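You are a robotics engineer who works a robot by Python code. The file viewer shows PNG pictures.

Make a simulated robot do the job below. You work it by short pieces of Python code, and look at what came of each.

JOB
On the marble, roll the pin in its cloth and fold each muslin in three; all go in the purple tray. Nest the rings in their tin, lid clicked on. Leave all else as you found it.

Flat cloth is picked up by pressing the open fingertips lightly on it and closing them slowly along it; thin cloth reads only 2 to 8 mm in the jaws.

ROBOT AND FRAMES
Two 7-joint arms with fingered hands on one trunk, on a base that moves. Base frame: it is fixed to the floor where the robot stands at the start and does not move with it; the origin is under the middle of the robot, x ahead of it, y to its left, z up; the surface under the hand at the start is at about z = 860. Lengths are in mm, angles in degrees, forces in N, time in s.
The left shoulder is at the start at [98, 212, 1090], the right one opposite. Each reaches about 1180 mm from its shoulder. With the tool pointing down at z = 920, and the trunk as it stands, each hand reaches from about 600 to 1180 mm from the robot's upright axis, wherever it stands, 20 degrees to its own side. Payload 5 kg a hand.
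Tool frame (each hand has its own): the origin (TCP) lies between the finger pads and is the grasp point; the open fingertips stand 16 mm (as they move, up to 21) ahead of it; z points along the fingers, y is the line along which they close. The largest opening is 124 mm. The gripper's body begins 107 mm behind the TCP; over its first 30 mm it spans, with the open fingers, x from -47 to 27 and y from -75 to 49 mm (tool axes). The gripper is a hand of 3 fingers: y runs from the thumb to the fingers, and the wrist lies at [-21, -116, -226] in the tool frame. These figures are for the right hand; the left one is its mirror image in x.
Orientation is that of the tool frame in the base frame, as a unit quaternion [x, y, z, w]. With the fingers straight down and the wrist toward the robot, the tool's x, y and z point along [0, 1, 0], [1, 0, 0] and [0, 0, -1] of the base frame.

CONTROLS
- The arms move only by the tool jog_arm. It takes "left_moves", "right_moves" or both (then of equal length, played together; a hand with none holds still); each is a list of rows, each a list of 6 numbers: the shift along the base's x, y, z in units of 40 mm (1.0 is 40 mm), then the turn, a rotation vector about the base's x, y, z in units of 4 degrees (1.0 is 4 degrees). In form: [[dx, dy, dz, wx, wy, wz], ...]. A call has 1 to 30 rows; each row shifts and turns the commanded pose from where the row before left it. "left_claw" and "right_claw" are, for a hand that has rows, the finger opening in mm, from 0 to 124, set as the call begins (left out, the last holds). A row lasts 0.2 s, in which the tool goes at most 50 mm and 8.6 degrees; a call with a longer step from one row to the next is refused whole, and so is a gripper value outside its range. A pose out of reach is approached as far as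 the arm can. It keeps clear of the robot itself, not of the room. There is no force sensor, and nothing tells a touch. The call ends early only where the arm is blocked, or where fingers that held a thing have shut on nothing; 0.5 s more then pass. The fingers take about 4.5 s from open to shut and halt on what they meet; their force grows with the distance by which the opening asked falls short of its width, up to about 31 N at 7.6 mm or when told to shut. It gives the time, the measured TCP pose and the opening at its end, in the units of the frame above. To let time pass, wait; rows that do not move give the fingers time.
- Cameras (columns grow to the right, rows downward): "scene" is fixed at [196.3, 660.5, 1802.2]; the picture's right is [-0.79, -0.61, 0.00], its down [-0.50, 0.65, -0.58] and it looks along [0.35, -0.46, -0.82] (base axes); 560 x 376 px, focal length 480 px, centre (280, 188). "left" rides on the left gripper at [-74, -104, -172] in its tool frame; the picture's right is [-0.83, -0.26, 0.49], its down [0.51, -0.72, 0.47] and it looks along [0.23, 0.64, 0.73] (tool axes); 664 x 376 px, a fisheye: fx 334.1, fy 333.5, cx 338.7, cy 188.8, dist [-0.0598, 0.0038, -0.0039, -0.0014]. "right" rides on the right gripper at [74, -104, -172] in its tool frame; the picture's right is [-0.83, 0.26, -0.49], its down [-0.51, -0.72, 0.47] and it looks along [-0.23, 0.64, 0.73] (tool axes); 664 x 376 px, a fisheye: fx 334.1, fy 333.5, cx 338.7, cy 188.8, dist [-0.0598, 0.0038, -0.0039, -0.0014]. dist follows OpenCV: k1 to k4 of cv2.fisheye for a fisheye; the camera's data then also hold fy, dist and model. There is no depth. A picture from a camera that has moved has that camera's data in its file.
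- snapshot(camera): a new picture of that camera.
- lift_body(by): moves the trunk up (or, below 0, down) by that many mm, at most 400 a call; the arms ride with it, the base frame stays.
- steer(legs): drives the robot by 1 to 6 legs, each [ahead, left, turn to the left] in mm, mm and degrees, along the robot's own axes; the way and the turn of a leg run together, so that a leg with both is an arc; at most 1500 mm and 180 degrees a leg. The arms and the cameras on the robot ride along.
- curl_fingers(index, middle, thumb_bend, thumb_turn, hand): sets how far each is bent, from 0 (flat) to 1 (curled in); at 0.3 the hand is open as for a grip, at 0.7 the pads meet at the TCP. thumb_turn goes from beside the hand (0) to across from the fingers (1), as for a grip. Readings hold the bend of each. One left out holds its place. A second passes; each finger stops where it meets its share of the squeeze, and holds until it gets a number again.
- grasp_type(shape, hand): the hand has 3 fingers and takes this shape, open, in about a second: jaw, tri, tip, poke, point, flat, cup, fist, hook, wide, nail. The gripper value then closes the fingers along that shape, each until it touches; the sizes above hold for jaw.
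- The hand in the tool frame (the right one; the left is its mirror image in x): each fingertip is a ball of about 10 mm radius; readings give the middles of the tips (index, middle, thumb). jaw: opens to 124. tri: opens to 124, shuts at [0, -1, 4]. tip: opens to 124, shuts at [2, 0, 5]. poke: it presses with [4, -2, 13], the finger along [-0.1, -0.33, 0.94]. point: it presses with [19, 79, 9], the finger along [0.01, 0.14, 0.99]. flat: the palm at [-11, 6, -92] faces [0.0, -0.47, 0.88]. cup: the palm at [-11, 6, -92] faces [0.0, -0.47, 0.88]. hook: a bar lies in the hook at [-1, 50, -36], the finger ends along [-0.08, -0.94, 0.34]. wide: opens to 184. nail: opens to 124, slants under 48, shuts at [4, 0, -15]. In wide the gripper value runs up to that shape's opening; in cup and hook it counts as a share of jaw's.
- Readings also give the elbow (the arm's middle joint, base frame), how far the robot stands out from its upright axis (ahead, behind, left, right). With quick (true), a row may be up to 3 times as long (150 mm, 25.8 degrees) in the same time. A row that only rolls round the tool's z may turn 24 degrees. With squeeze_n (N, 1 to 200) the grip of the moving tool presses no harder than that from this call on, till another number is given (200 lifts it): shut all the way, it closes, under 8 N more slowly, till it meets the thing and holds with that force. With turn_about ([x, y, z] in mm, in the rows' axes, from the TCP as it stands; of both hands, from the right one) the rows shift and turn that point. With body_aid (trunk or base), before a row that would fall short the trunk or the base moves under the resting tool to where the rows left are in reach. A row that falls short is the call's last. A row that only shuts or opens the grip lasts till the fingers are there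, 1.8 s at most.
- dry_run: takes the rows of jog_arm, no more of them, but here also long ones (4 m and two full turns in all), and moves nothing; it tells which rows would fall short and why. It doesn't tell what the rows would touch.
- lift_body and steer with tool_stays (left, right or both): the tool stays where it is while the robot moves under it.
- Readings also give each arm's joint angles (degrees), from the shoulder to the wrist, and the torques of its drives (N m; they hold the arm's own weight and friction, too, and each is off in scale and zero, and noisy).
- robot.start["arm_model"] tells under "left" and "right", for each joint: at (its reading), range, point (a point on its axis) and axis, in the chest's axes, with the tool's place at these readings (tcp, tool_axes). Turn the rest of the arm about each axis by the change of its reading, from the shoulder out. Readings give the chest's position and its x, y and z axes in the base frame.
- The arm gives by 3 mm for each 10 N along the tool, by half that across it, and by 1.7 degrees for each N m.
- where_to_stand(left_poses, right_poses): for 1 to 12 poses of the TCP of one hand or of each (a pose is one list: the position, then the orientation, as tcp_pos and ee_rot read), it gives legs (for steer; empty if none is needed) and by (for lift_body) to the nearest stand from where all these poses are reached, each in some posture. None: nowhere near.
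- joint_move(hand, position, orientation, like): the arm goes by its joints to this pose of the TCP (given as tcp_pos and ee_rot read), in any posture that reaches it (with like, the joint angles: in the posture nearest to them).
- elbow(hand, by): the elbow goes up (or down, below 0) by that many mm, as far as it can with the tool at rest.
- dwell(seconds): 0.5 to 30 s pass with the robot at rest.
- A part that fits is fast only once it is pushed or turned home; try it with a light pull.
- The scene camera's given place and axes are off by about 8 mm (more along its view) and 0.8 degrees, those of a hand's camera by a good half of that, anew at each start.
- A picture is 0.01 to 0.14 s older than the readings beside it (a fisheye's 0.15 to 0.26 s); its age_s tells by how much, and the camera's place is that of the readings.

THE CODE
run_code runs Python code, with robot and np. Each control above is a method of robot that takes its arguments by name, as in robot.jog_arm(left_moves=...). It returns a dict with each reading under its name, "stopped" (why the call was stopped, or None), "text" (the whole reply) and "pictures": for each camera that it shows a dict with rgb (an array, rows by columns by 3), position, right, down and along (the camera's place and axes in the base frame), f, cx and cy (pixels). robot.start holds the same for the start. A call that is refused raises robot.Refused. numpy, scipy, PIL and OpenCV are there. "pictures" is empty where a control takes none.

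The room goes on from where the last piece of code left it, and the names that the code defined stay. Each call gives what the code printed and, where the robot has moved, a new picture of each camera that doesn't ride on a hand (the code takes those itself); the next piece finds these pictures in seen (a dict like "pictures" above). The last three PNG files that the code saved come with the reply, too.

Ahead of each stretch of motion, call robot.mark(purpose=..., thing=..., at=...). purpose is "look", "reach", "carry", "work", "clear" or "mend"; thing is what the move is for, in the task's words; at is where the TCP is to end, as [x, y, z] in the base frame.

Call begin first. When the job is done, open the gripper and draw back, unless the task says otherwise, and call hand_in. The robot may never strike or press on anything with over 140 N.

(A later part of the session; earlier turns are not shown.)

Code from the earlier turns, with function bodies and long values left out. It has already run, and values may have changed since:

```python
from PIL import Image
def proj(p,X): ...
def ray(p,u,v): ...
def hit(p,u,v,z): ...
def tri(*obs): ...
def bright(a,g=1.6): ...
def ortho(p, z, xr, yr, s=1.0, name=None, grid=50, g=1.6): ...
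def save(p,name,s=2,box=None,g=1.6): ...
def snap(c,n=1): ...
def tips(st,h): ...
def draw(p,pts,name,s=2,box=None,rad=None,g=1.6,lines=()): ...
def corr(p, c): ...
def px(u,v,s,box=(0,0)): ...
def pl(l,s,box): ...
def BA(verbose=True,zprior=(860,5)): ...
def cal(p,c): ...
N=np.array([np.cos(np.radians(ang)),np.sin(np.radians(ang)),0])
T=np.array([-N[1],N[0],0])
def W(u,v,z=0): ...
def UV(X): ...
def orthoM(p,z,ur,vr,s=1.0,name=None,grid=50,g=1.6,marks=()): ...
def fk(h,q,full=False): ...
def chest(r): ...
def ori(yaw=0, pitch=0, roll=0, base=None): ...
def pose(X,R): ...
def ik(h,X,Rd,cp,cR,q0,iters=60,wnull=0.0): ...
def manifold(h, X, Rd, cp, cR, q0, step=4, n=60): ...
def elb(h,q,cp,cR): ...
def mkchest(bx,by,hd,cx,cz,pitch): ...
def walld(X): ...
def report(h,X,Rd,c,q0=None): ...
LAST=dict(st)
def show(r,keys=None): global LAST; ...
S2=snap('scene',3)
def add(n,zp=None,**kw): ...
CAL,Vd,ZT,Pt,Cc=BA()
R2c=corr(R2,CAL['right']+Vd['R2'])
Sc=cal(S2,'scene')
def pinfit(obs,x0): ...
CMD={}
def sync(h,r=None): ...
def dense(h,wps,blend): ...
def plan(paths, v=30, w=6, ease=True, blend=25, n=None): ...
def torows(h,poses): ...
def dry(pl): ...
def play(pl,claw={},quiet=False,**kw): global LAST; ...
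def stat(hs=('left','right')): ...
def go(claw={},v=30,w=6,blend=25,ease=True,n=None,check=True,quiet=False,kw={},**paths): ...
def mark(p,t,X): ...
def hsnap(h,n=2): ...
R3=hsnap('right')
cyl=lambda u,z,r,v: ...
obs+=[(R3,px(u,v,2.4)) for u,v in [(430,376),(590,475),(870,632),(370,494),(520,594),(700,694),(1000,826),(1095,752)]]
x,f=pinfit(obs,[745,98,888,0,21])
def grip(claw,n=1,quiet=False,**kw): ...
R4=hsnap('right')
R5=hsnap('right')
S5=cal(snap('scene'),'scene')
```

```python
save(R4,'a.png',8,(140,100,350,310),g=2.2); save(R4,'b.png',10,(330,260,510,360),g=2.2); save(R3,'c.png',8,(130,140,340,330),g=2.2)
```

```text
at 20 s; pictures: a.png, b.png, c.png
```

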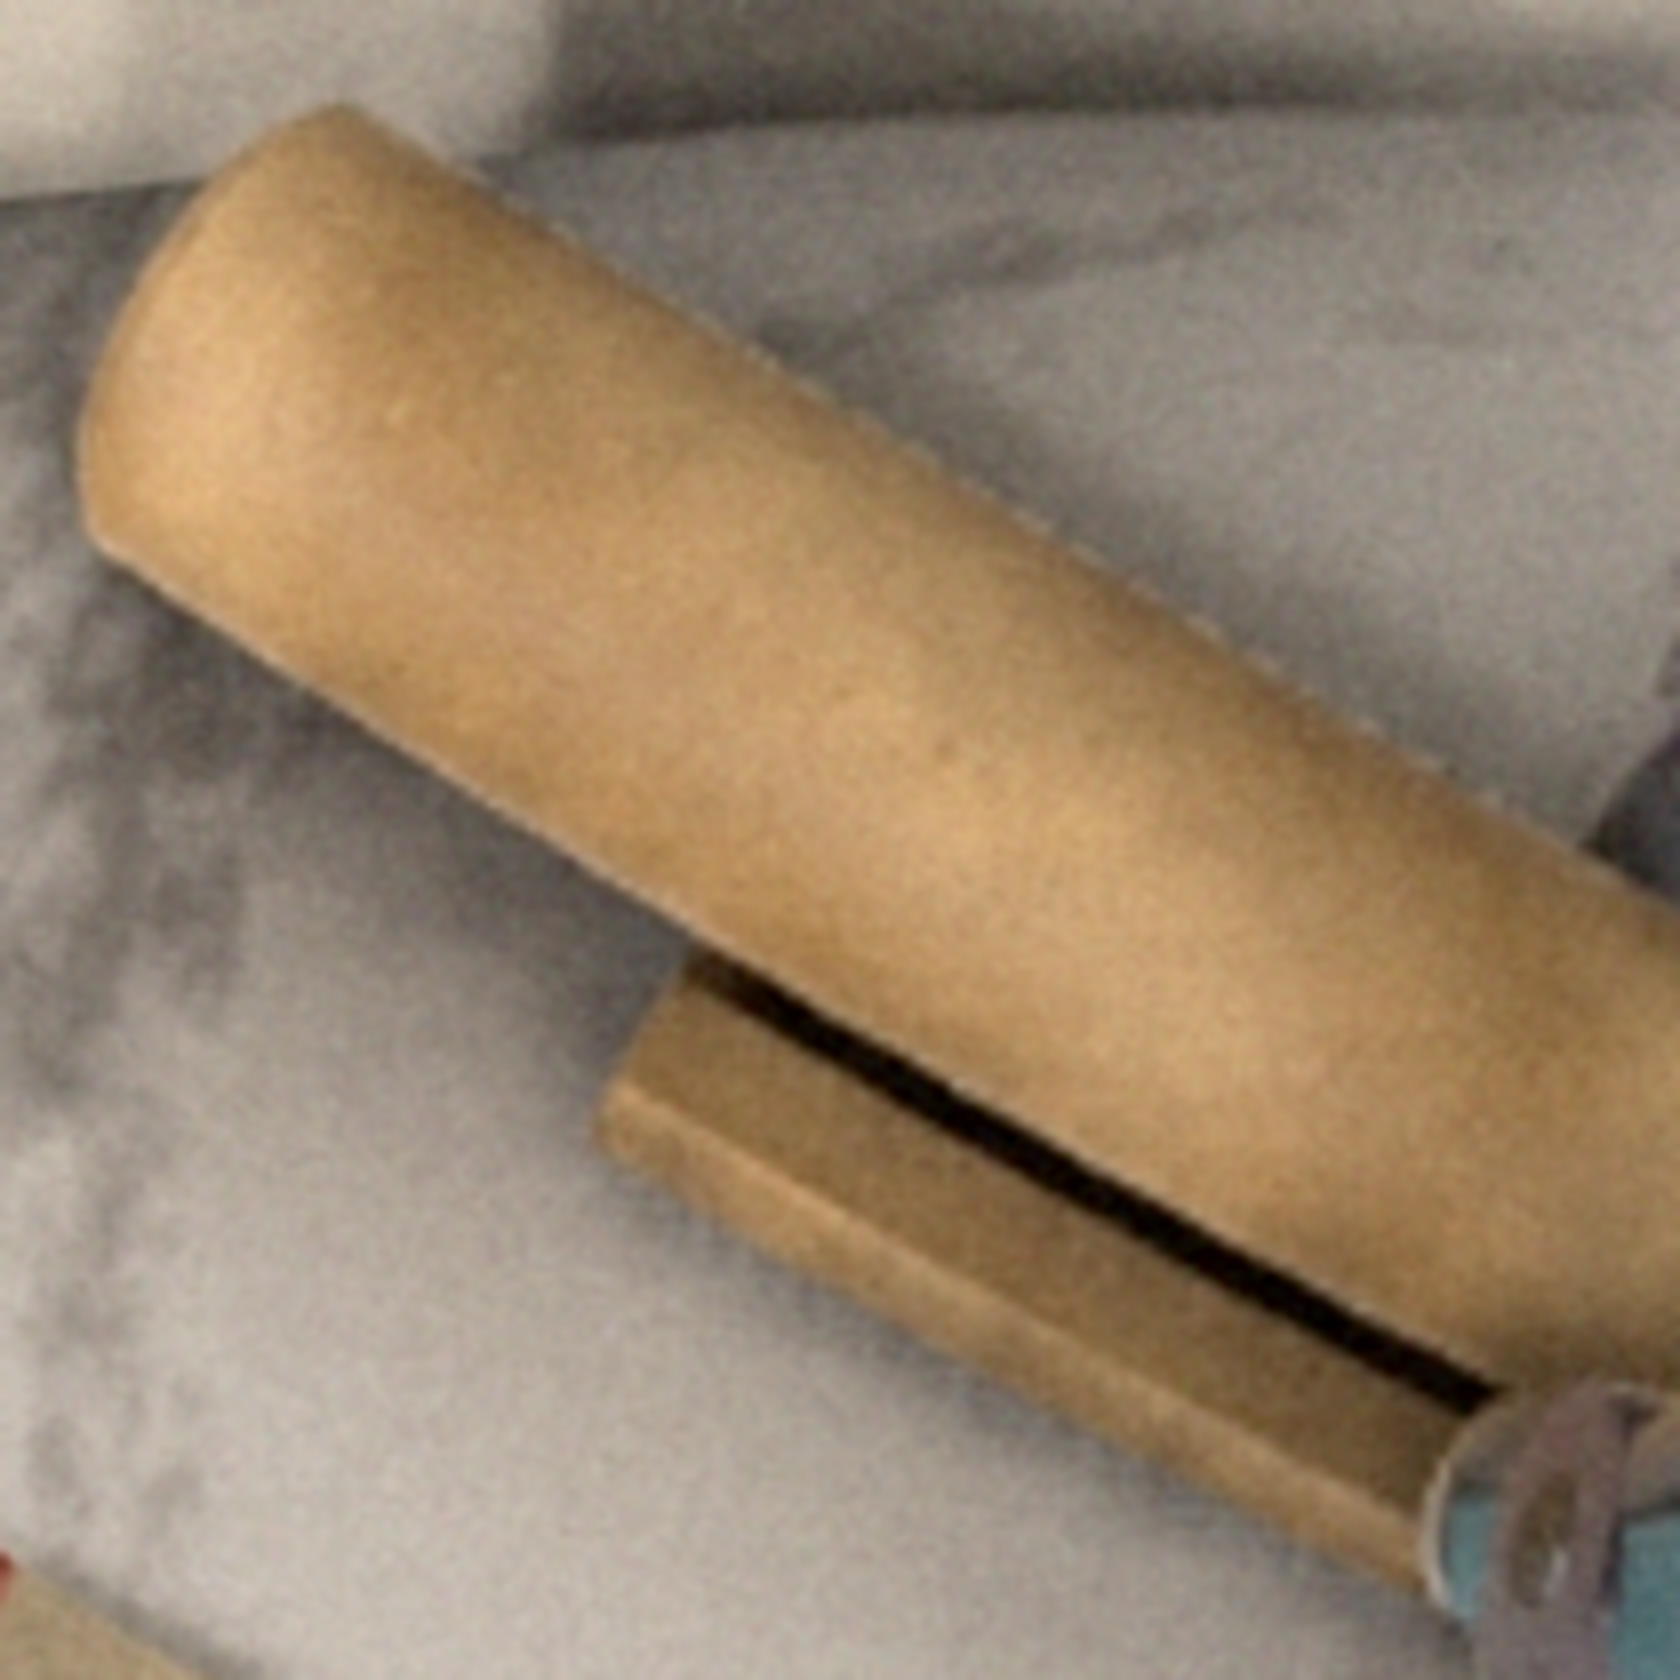

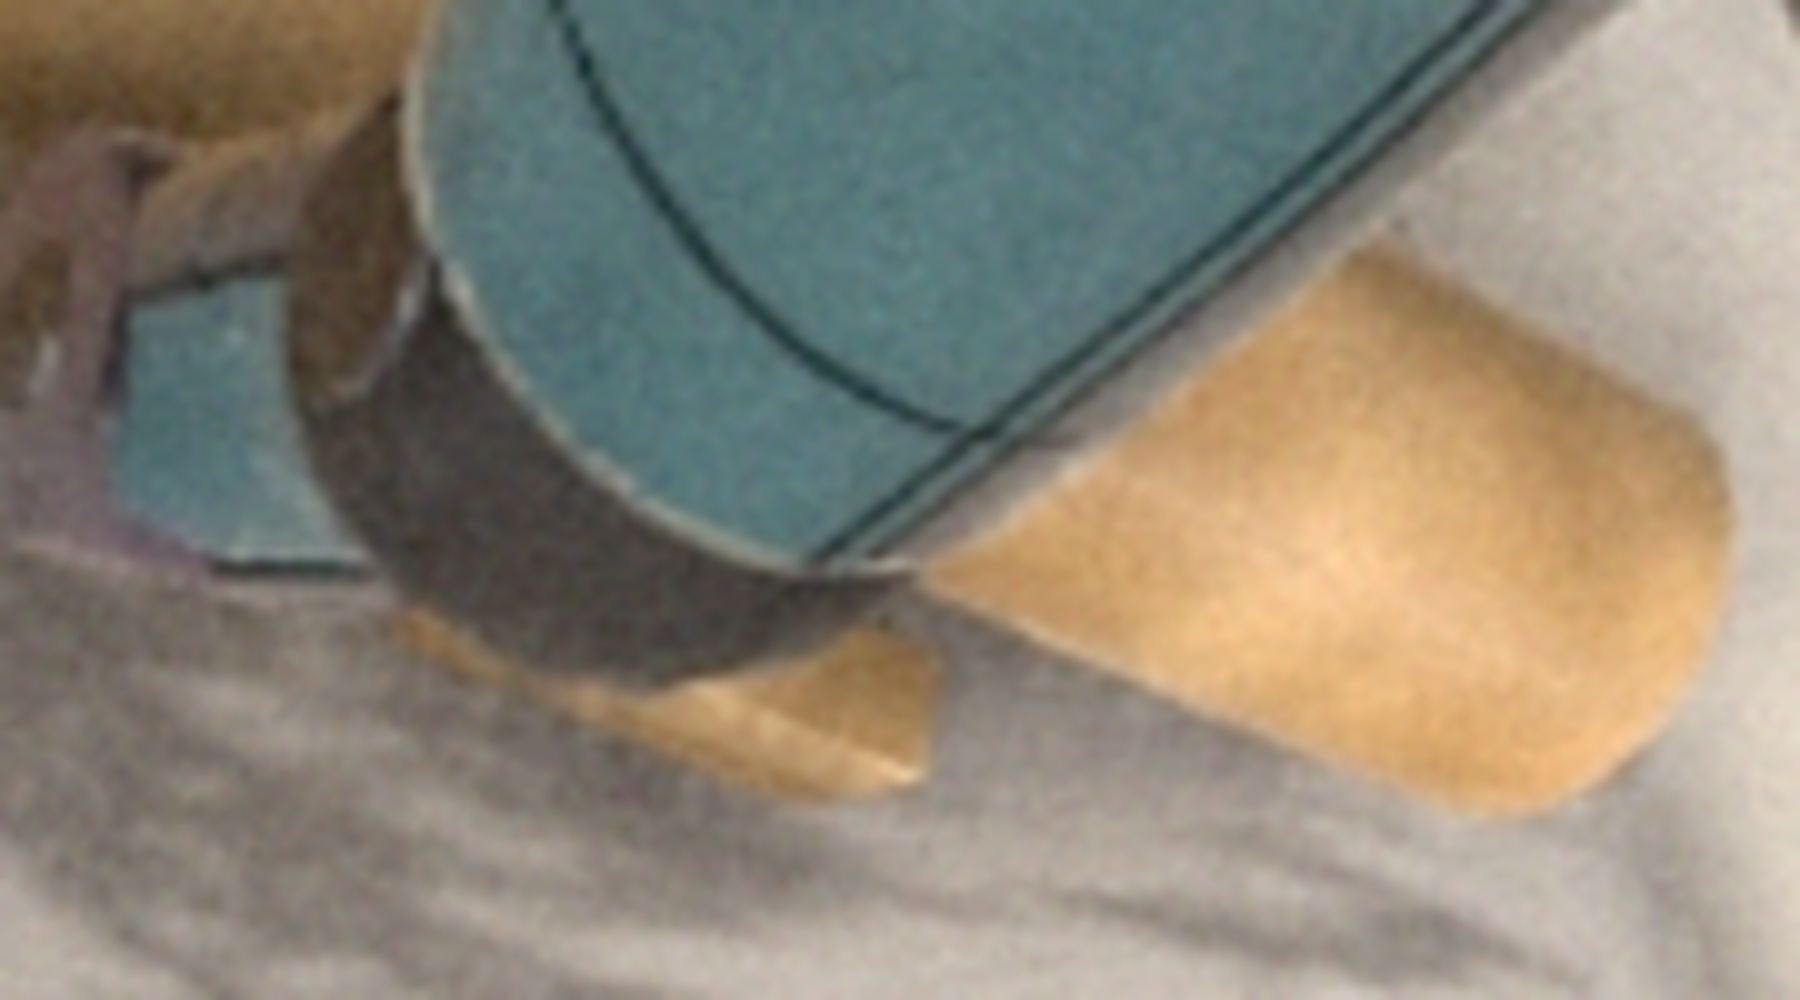

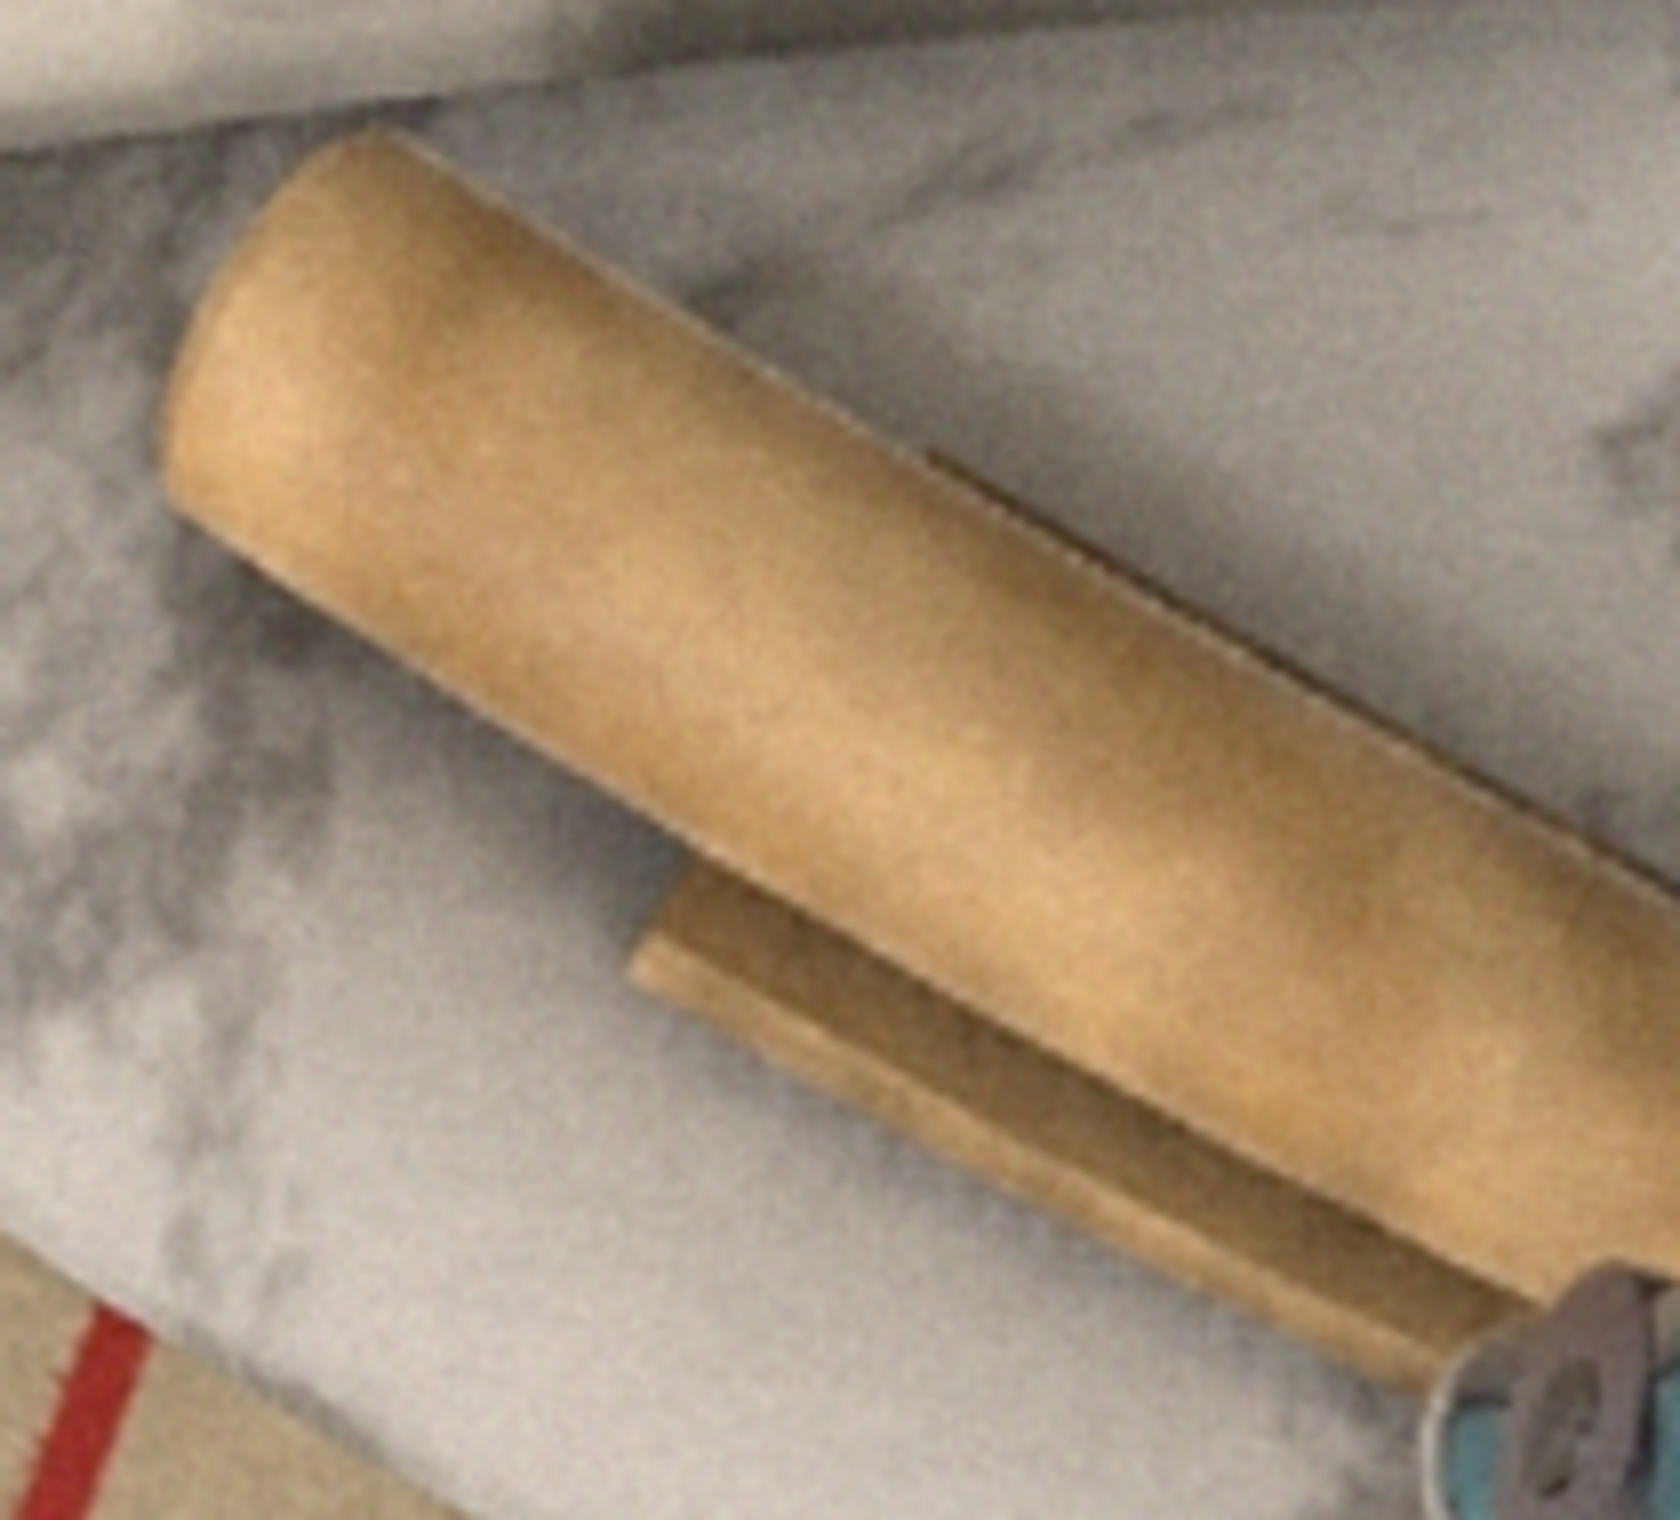

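```python
X,e=tri((R3,*px(655,935,8,(130,140))),(R2c,*px(293,398,8,(210,15))),(Sc,*px(408,385,12,(360,25)))); print('top corner',UV(X),e)
X,e=tri((R3,*px(628,975,8,(130,140))),(R2c,*px(285,427,8,(210,15))),(Sc,*px(405,428,12,(360,25)))); print('bot corner',UV(X),e)
for z in (870,874,878): print(UV(hit(R3,*px(655,935,8,(130,140)),z)),UV(hit(R4,*px(625,1085,8,(140,100)),z)),UV(hit(R3,*px(932,452,8,(130,140)),z)),UV(hit(R4,*px(922,778,10,(330,260)),z)))
o4=[(R4,px(u,v,8,(140,100))) for u,v in [(380,120),(900,445),(1580,848),(130,570),(600,880),(1400,1330)]]+[(R4,px(u,v,10,(330,260))) for u,v in [(1400,252),(1660,400),(950,605),(1450,808)]]
print(pinfit(o4,[745,98,888,0,21]))
mark('mend','rest of the pin',W(743,96,891))
go(right=[(W(550,100,922),ori(-1)),(W(700,97,922),ori()),(W(743,96,910),ori()),(W(743,96,891.5),ori())],v=[18,30,20,10])
R6=hsnap('right'); save(R6,'a.png',2.4)
```

```text
top corner [718.5 174.9 870.2] [2.9 2.6 2.3]
bot corner [716.6 174.6 861.2] [1.9 1.1 0.9]
[718.5 172.1 870. ] [719.3 171.9 870. ] [779.2 171.4 870. ] [718.2   5.4 870. ]
[717.1 172.1 874. ] [717.6 171.8 874. ] [776.8 171.4 874. ] [716.5   8.8 874. ]
[715.7 172.  878. ] [715.9 171.7 878. ] [774.4 171.4 878. ] [714.8  12.2 878. ]
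(array([ 6.37548252e+02,  9.80000000e+01,  1.06202490e+03, -7.97676088e-12,
        1.31338570e-07]), array([-0., -0., -0.,  0.,  0.,  0., -0., -0.,  0.,  0., -0.]))
t23.4 right uvz [742.9  95.7 892.3] err [-0.1 -0.3  0.8] [-0.1 -0.1 -0.1] w 41.5 tips [[7.8, 30.0, 4.5], [-16.0, 33.9, 3.4], [-0.1, -27.1, 2.8]] 
    q [ 82.  13. -76.  56.  39. -58.  51.] tq [46.77, 0.09, 16.46, 7.62, -1.05, 1.24, -0.02] elb [ 276. -191. 1173.] wall 262
at 23 s; pictures: scene, a.png
```

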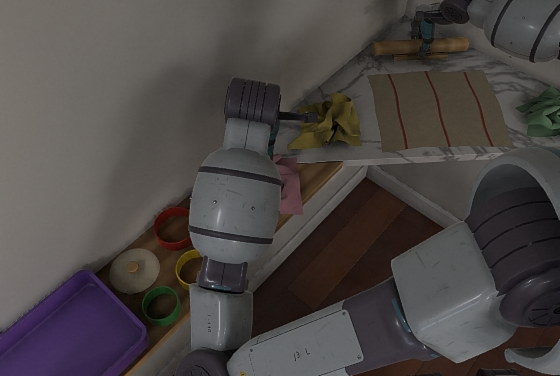

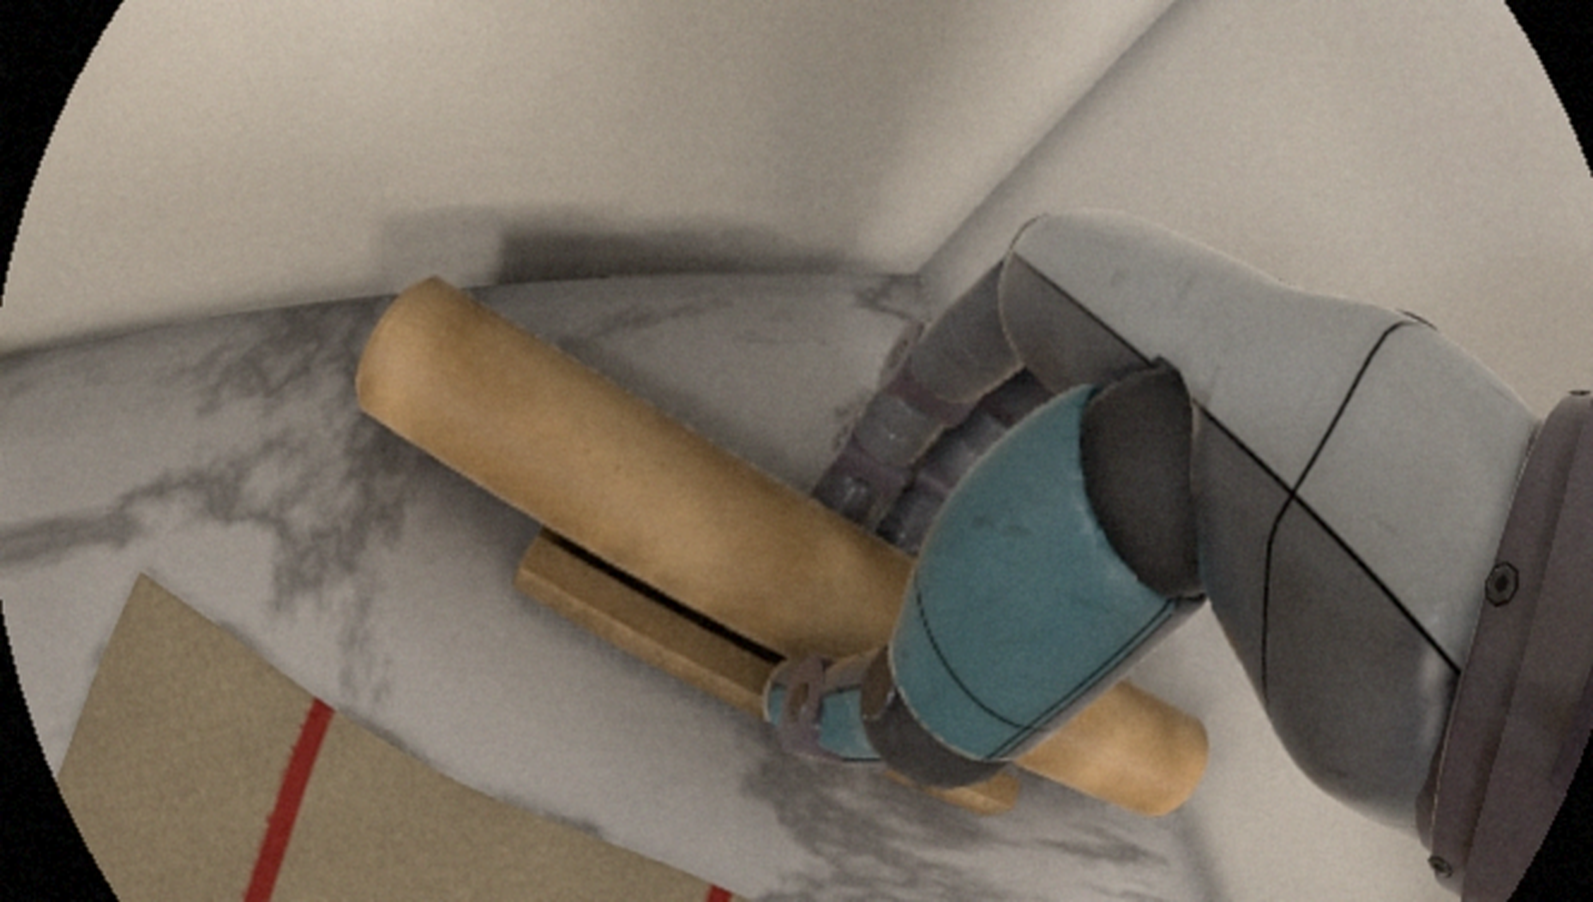

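```python
mark('mend','pin',W(745,94,898))
grip({'right':54},n=3)
go(right=[(W(743,94,897.5),ori())],v=6)
grip({'right':0},n=4,squeeze_n=20)
mark('carry','pin',W(520,98,895))
go(right=[(W(741,94,918),ori())],v=10)
R7=hsnap('right'); save(R7,'a.png',2.4)
```

```text
t24.7 right uvz [742.7  95.6 891.3] err [-0.3 -0.4 -0.2] [-0.1 -0.1  0. ] w 55.7 tips [[7.8, 37.0, 5.2], [-15.8, 37.1, 5.2], [-0.8, -38.7, 3.3]] 
    q [ 82.  13. -76.  56.  39. -58.  51.] tq [45.65, -0.4, 15.4, 6.74, -0.88, 0.96, -0.12] elb [ 276. -191. 1172.] wall 262
t25.4 right uvz [742.5  93.5 897.2] err [-0.5 -0.5 -0.3] [-0.1 -0.1  0. ] w 55.7 tips [[7.8, 37.0, 5.2], [-15.8, 37.1, 5.2], [-0.8, -38.7, 3.3]] 
    q [ 82.  14. -76.  57.  39. -59.  51.] tq [45.43, -0.38, 15.96, 6.54, -0.84, 0.93, -0.08] elb [ 276. -194. 1174.] wall 260
t27.9 right uvz [743.   93.9 901.3] err [-0.  -0.1  3.8] [ 0.  -0.3 -0.1] w 32.5 tips [[7.0, 25.3, 4.7], [-16.2, 26.2, 3.7], [0.0, -25.0, 3.0]] 
    q [ 82.  14. -76.  57.  40. -59.  51.] tq [39.11, 1.03, 12.94, 5.95, -0.33, 0.13, -0.21] elb [ 277. -194. 1176.] wall 259
STOPPED stopped in row 4 (right hand): the held thing left the tool; the commanded pose is now the measured one
t29.4 right uvz [740.7  93.6 919.5] err [0. 0. 0.] [0. 0. 0.] w 12.5 tips [[9.3, 13.8, 4.5], [-16.1, 19.0, 5.0], [0.1, -14.8, 1.8]] 
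    q [ 83.  14. -75.  59.  40. -61.  51.] tq [43.7, -0.1, 14.99, 6.19, -0.79, 0.72, -0.14] elb [ 278. -200. 1182.] wall 254
at 30 s; pictures: scene, a.png
```

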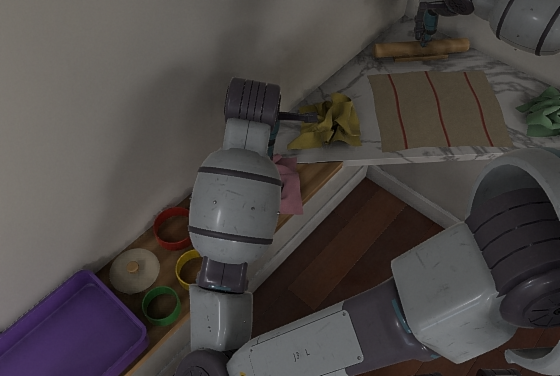

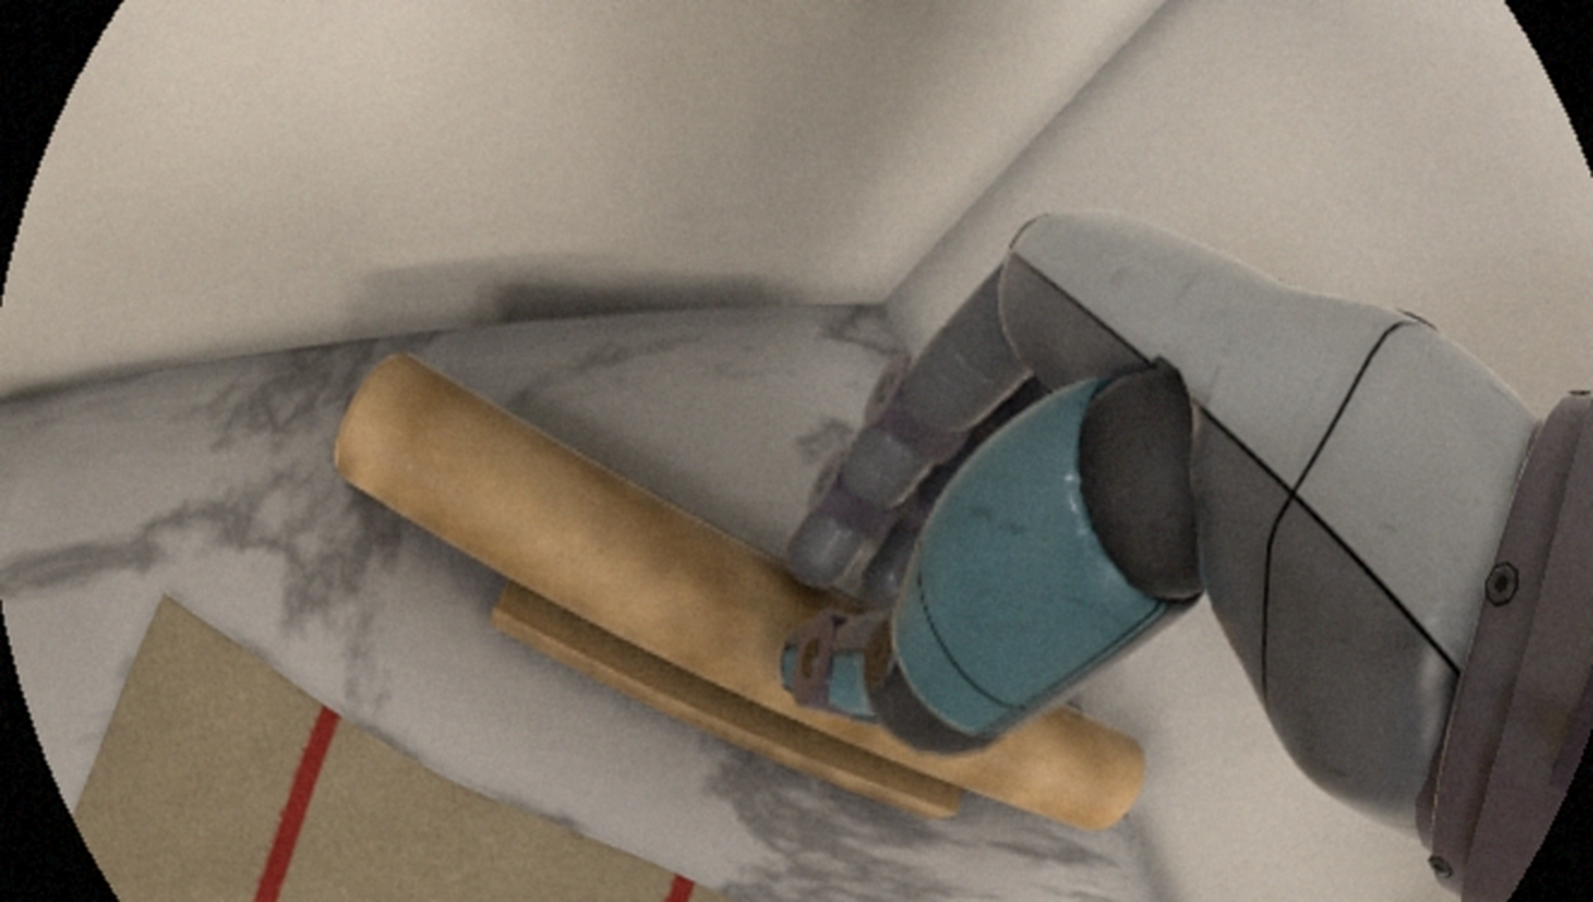

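```python
for nm,p,a,b,c in [('R3',R3,(188,622),(349,731),(880,328)),('R4',R4,(145,570),(329,701),(922,272)),('R7',R7,(164,594),(330,710),(888,304))]:
    for z in (861.6,866):
        print(nm,z,UV(hit(p,*px(*a,2.4),z)),UV(hit(p,*px(*b,2.4),z)),UV(hit(p,*px(*c,2.4),z)))
def tangent(p,uv):  # the ray as a line in the (u,z) section
    o=UV(p['position']); d=ray(p,*uv); d=np.array([d@N,d@T,d[2]]); return o,d
def section(p,up,lo,r=20.3):
    o,d1=tangent(p,up); _,d2=tangent(p,lo)
    a1=np.arctan2(d1[0],-d1[2]); a2=np.arctan2(d2[0],-d2[2]); D=r/np.sin(abs(a1-a2)/2); a=(a1+a2)/2
    return np.degrees(a).round(1),round(D,1),[(z,round(o[0]+(o[2]-z)*np.tan(a),1),round((o[2]-z)/np.cos(a)*np.sin(abs(a1-a2)/2),1)) for z in (882,885,888,891)]
print('R3',section(R3,px(1500,795,8,(130,140)),px(1200,1125,8,(130,140))))
print('R4',section(R4,px(1580,848,8,(140,100)),px(1300,1275,8,(140,100))))
print('R7',section(R7,px(700,522,2.4),px(640,642,2.4)))
save(R7,'a.png',7,(190,210,410,350),g=2.2); save(R6,'b.png',7,(190,180,430,350),g=2.2)
```

```text
R3 861.6 [658.3 262.7 861.6] [661.  199.6 861.6] [937.1  88.7 861.6]
R3 866 [657.9 261.  866. ] [660.6 199.1 866. ] [931.7  90.2 866. ]
R4 861.6 [659.  263.  861.6] [661.9 199.7 861.6] [937.7  89.8 861.6]
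R4 866 [658.5 260.9 866. ] [661.4 199.  866. ] [931.1  91.5 866. ]
R7 861.6 [658.1 263.3 861.6] [661.  200.  861.6] [937.1  88.5 861.6]
R7 866 [657.6 261.4 866. ] [660.5 199.3 866. ] [931.3  90.  866. ]
R3 (np.float64(26.1), np.float64(241.6), [(882, np.float64(746.4), np.float64(20.9)), (885, np.float64(744.9), np.float64(20.6)), (888, np.float64(743.4), np.float64(20.3)), (891, np.float64(741.9), np.float64(20.1))])
R4 (np.float64(32.4), np.float64(206.1), [(882, np.float64(751.5), np.float64(21.0)), (885, np.float64(749.6), np.float64(20.6)), (888, np.float64(747.7), np.float64(20.3)), (891, np.float64(745.8), np.float64(19.9))])
R7 (np.float64(27.2), np.float64(238.0), [(882, np.float64(742.8), np.float64(20.0)), (885, np.float64(741.3), np.float64(19.7)), (888, np.float64(739.8), np.float64(19.4)), (891, np.float64(738.2), np.float64(19.1))])
at 30 s; pictures: a.png, b.png
```

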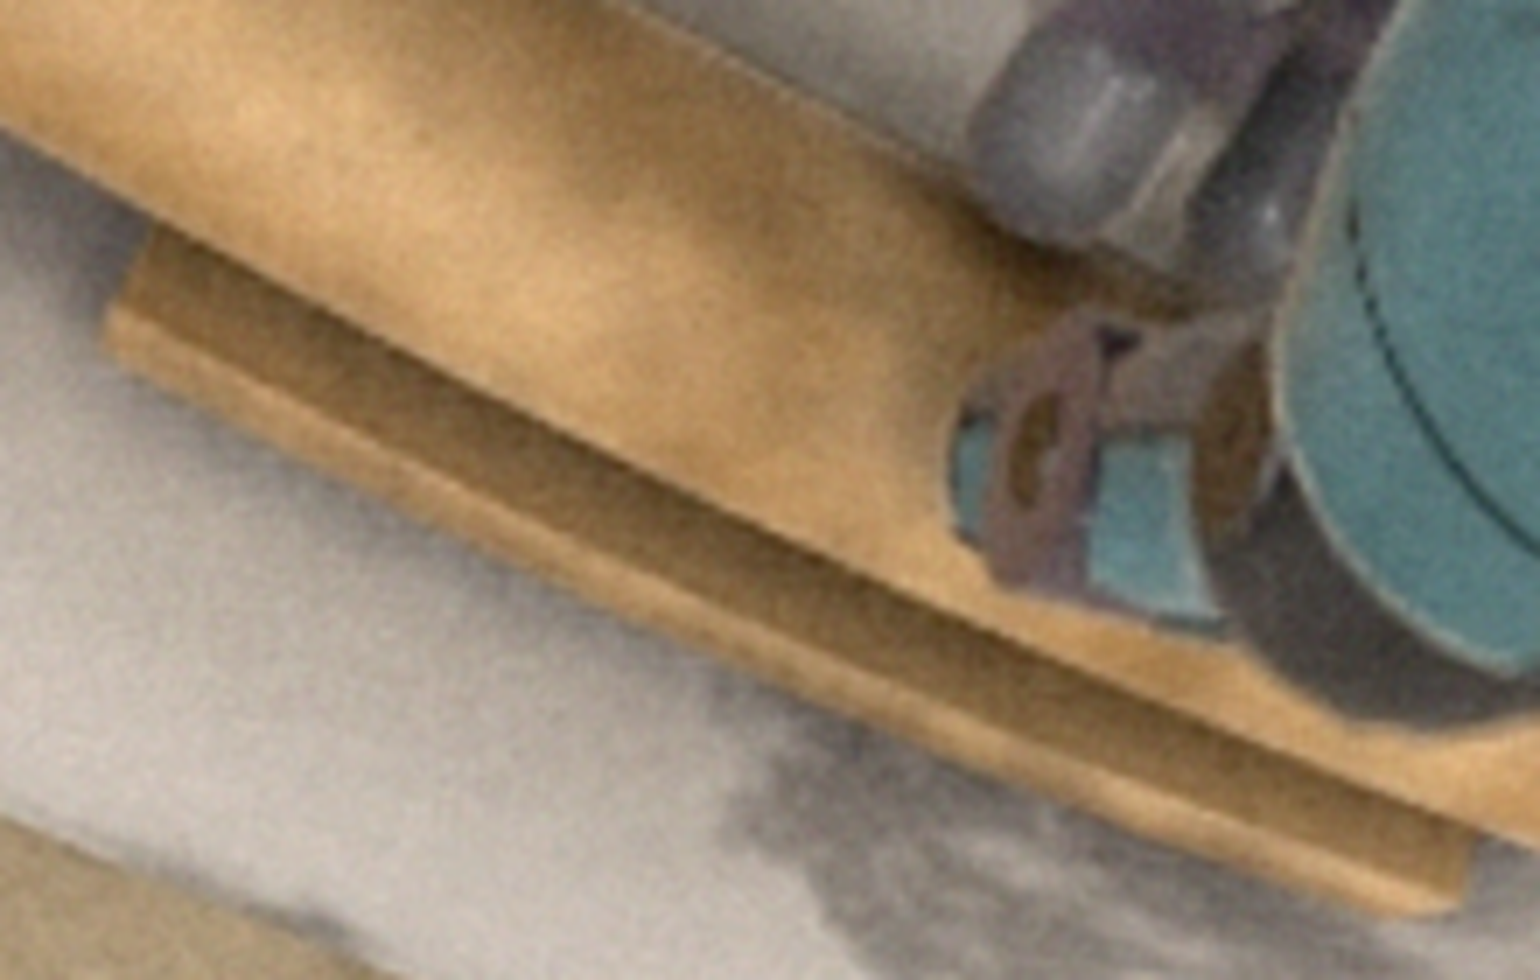

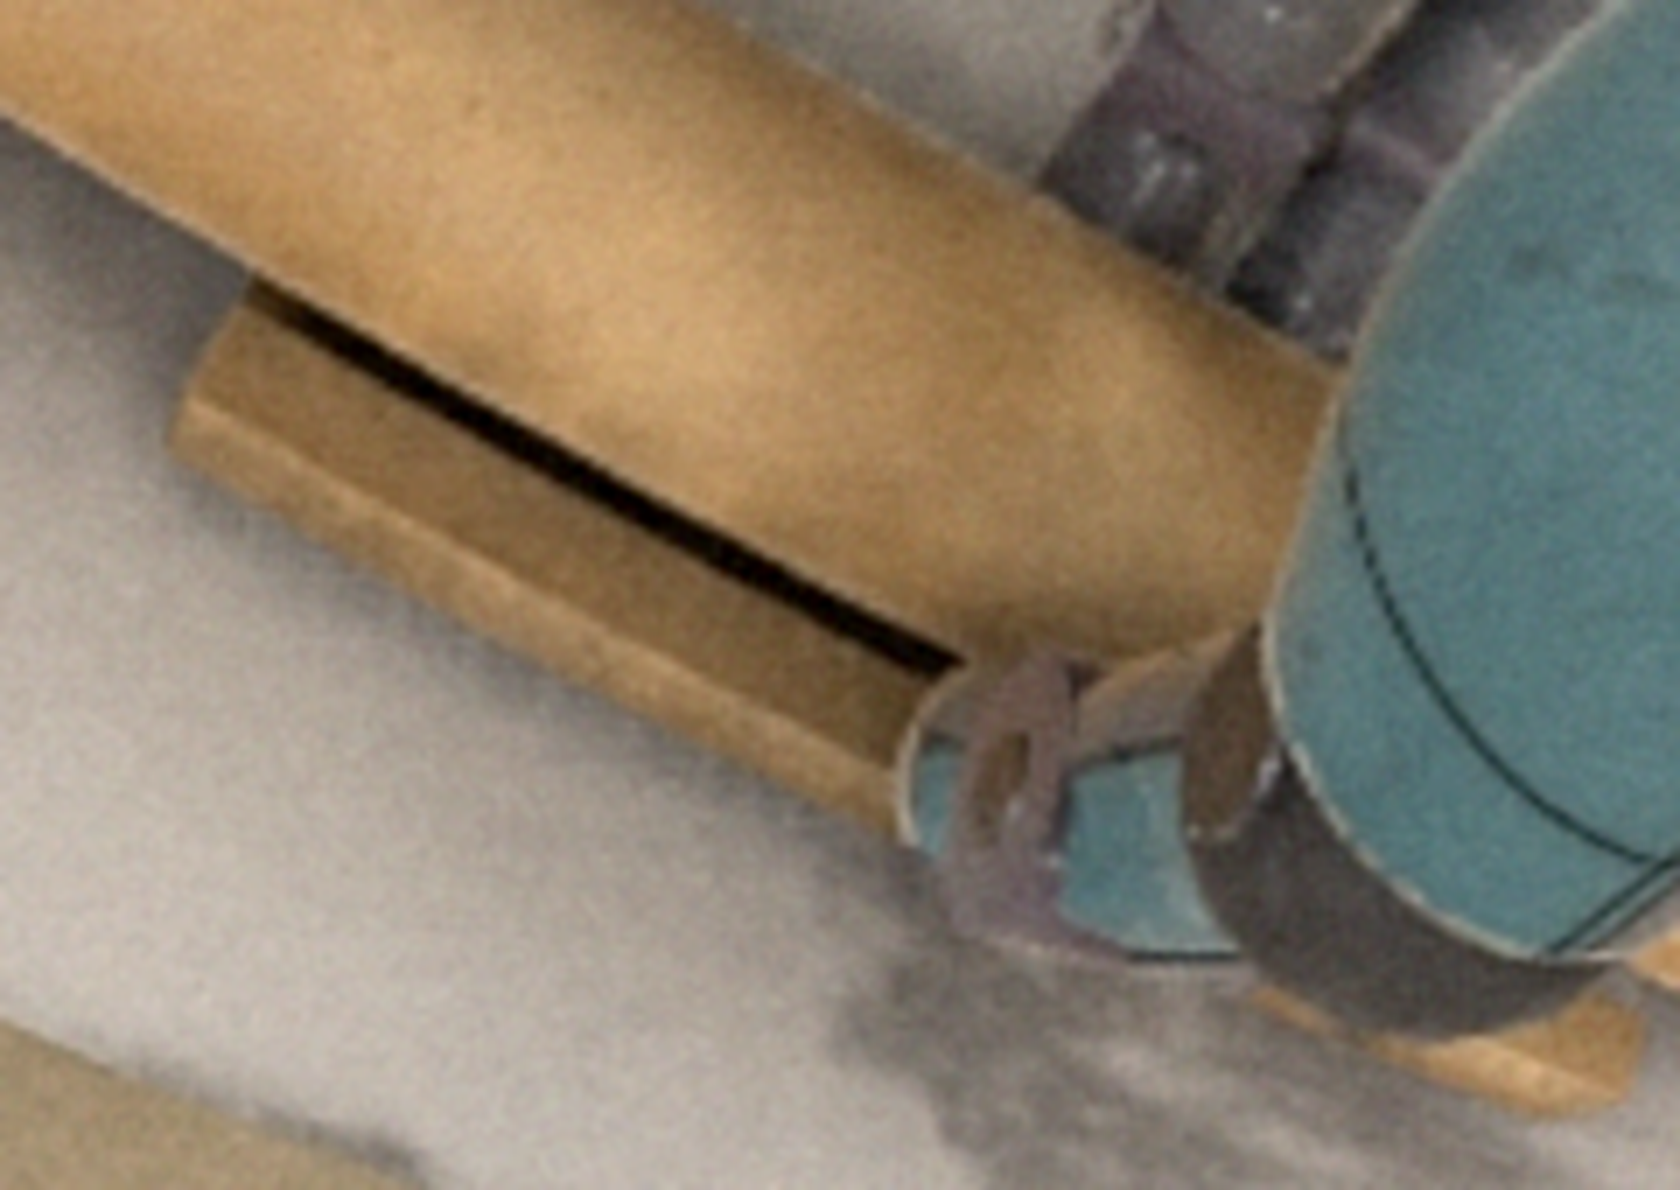

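```python
def crop(p,box,s,g=2.0): 
    im=Image.fromarray(bright(p['rgb'],g)).crop(box); return im.resize((int(im.width*s),int(im.height*s)),Image.LANCZOS)
def mosaic(ims,name,cols=2):
    w=max(i.width for i in ims); h=max(i.height for i in ims); rows=(len(ims)+cols-1)//cols
    M=Image.new('RGB',(w*cols,h*rows))
    for k,i in enumerate(ims): M.paste(i,((k%cols)*w,(k//cols)*h))
    M.save(name)
mosaic([crop(p,(195,195,275,275),7) for p in (R4,R5,R6)]+[crop(p,(370,275,450,355),7) for p in (R4,R5,R6)],'a.png',3)
S7=cal(snap('scene',3),'scene')
mosaic([crop(S2,(360,20,490,75),12),crop(S7,(360,20,490,75),12),crop(S5,(375,70,505,125),12)],'b.png',1)
```

```text
at 30 s; pictures: a.png, b.png
```

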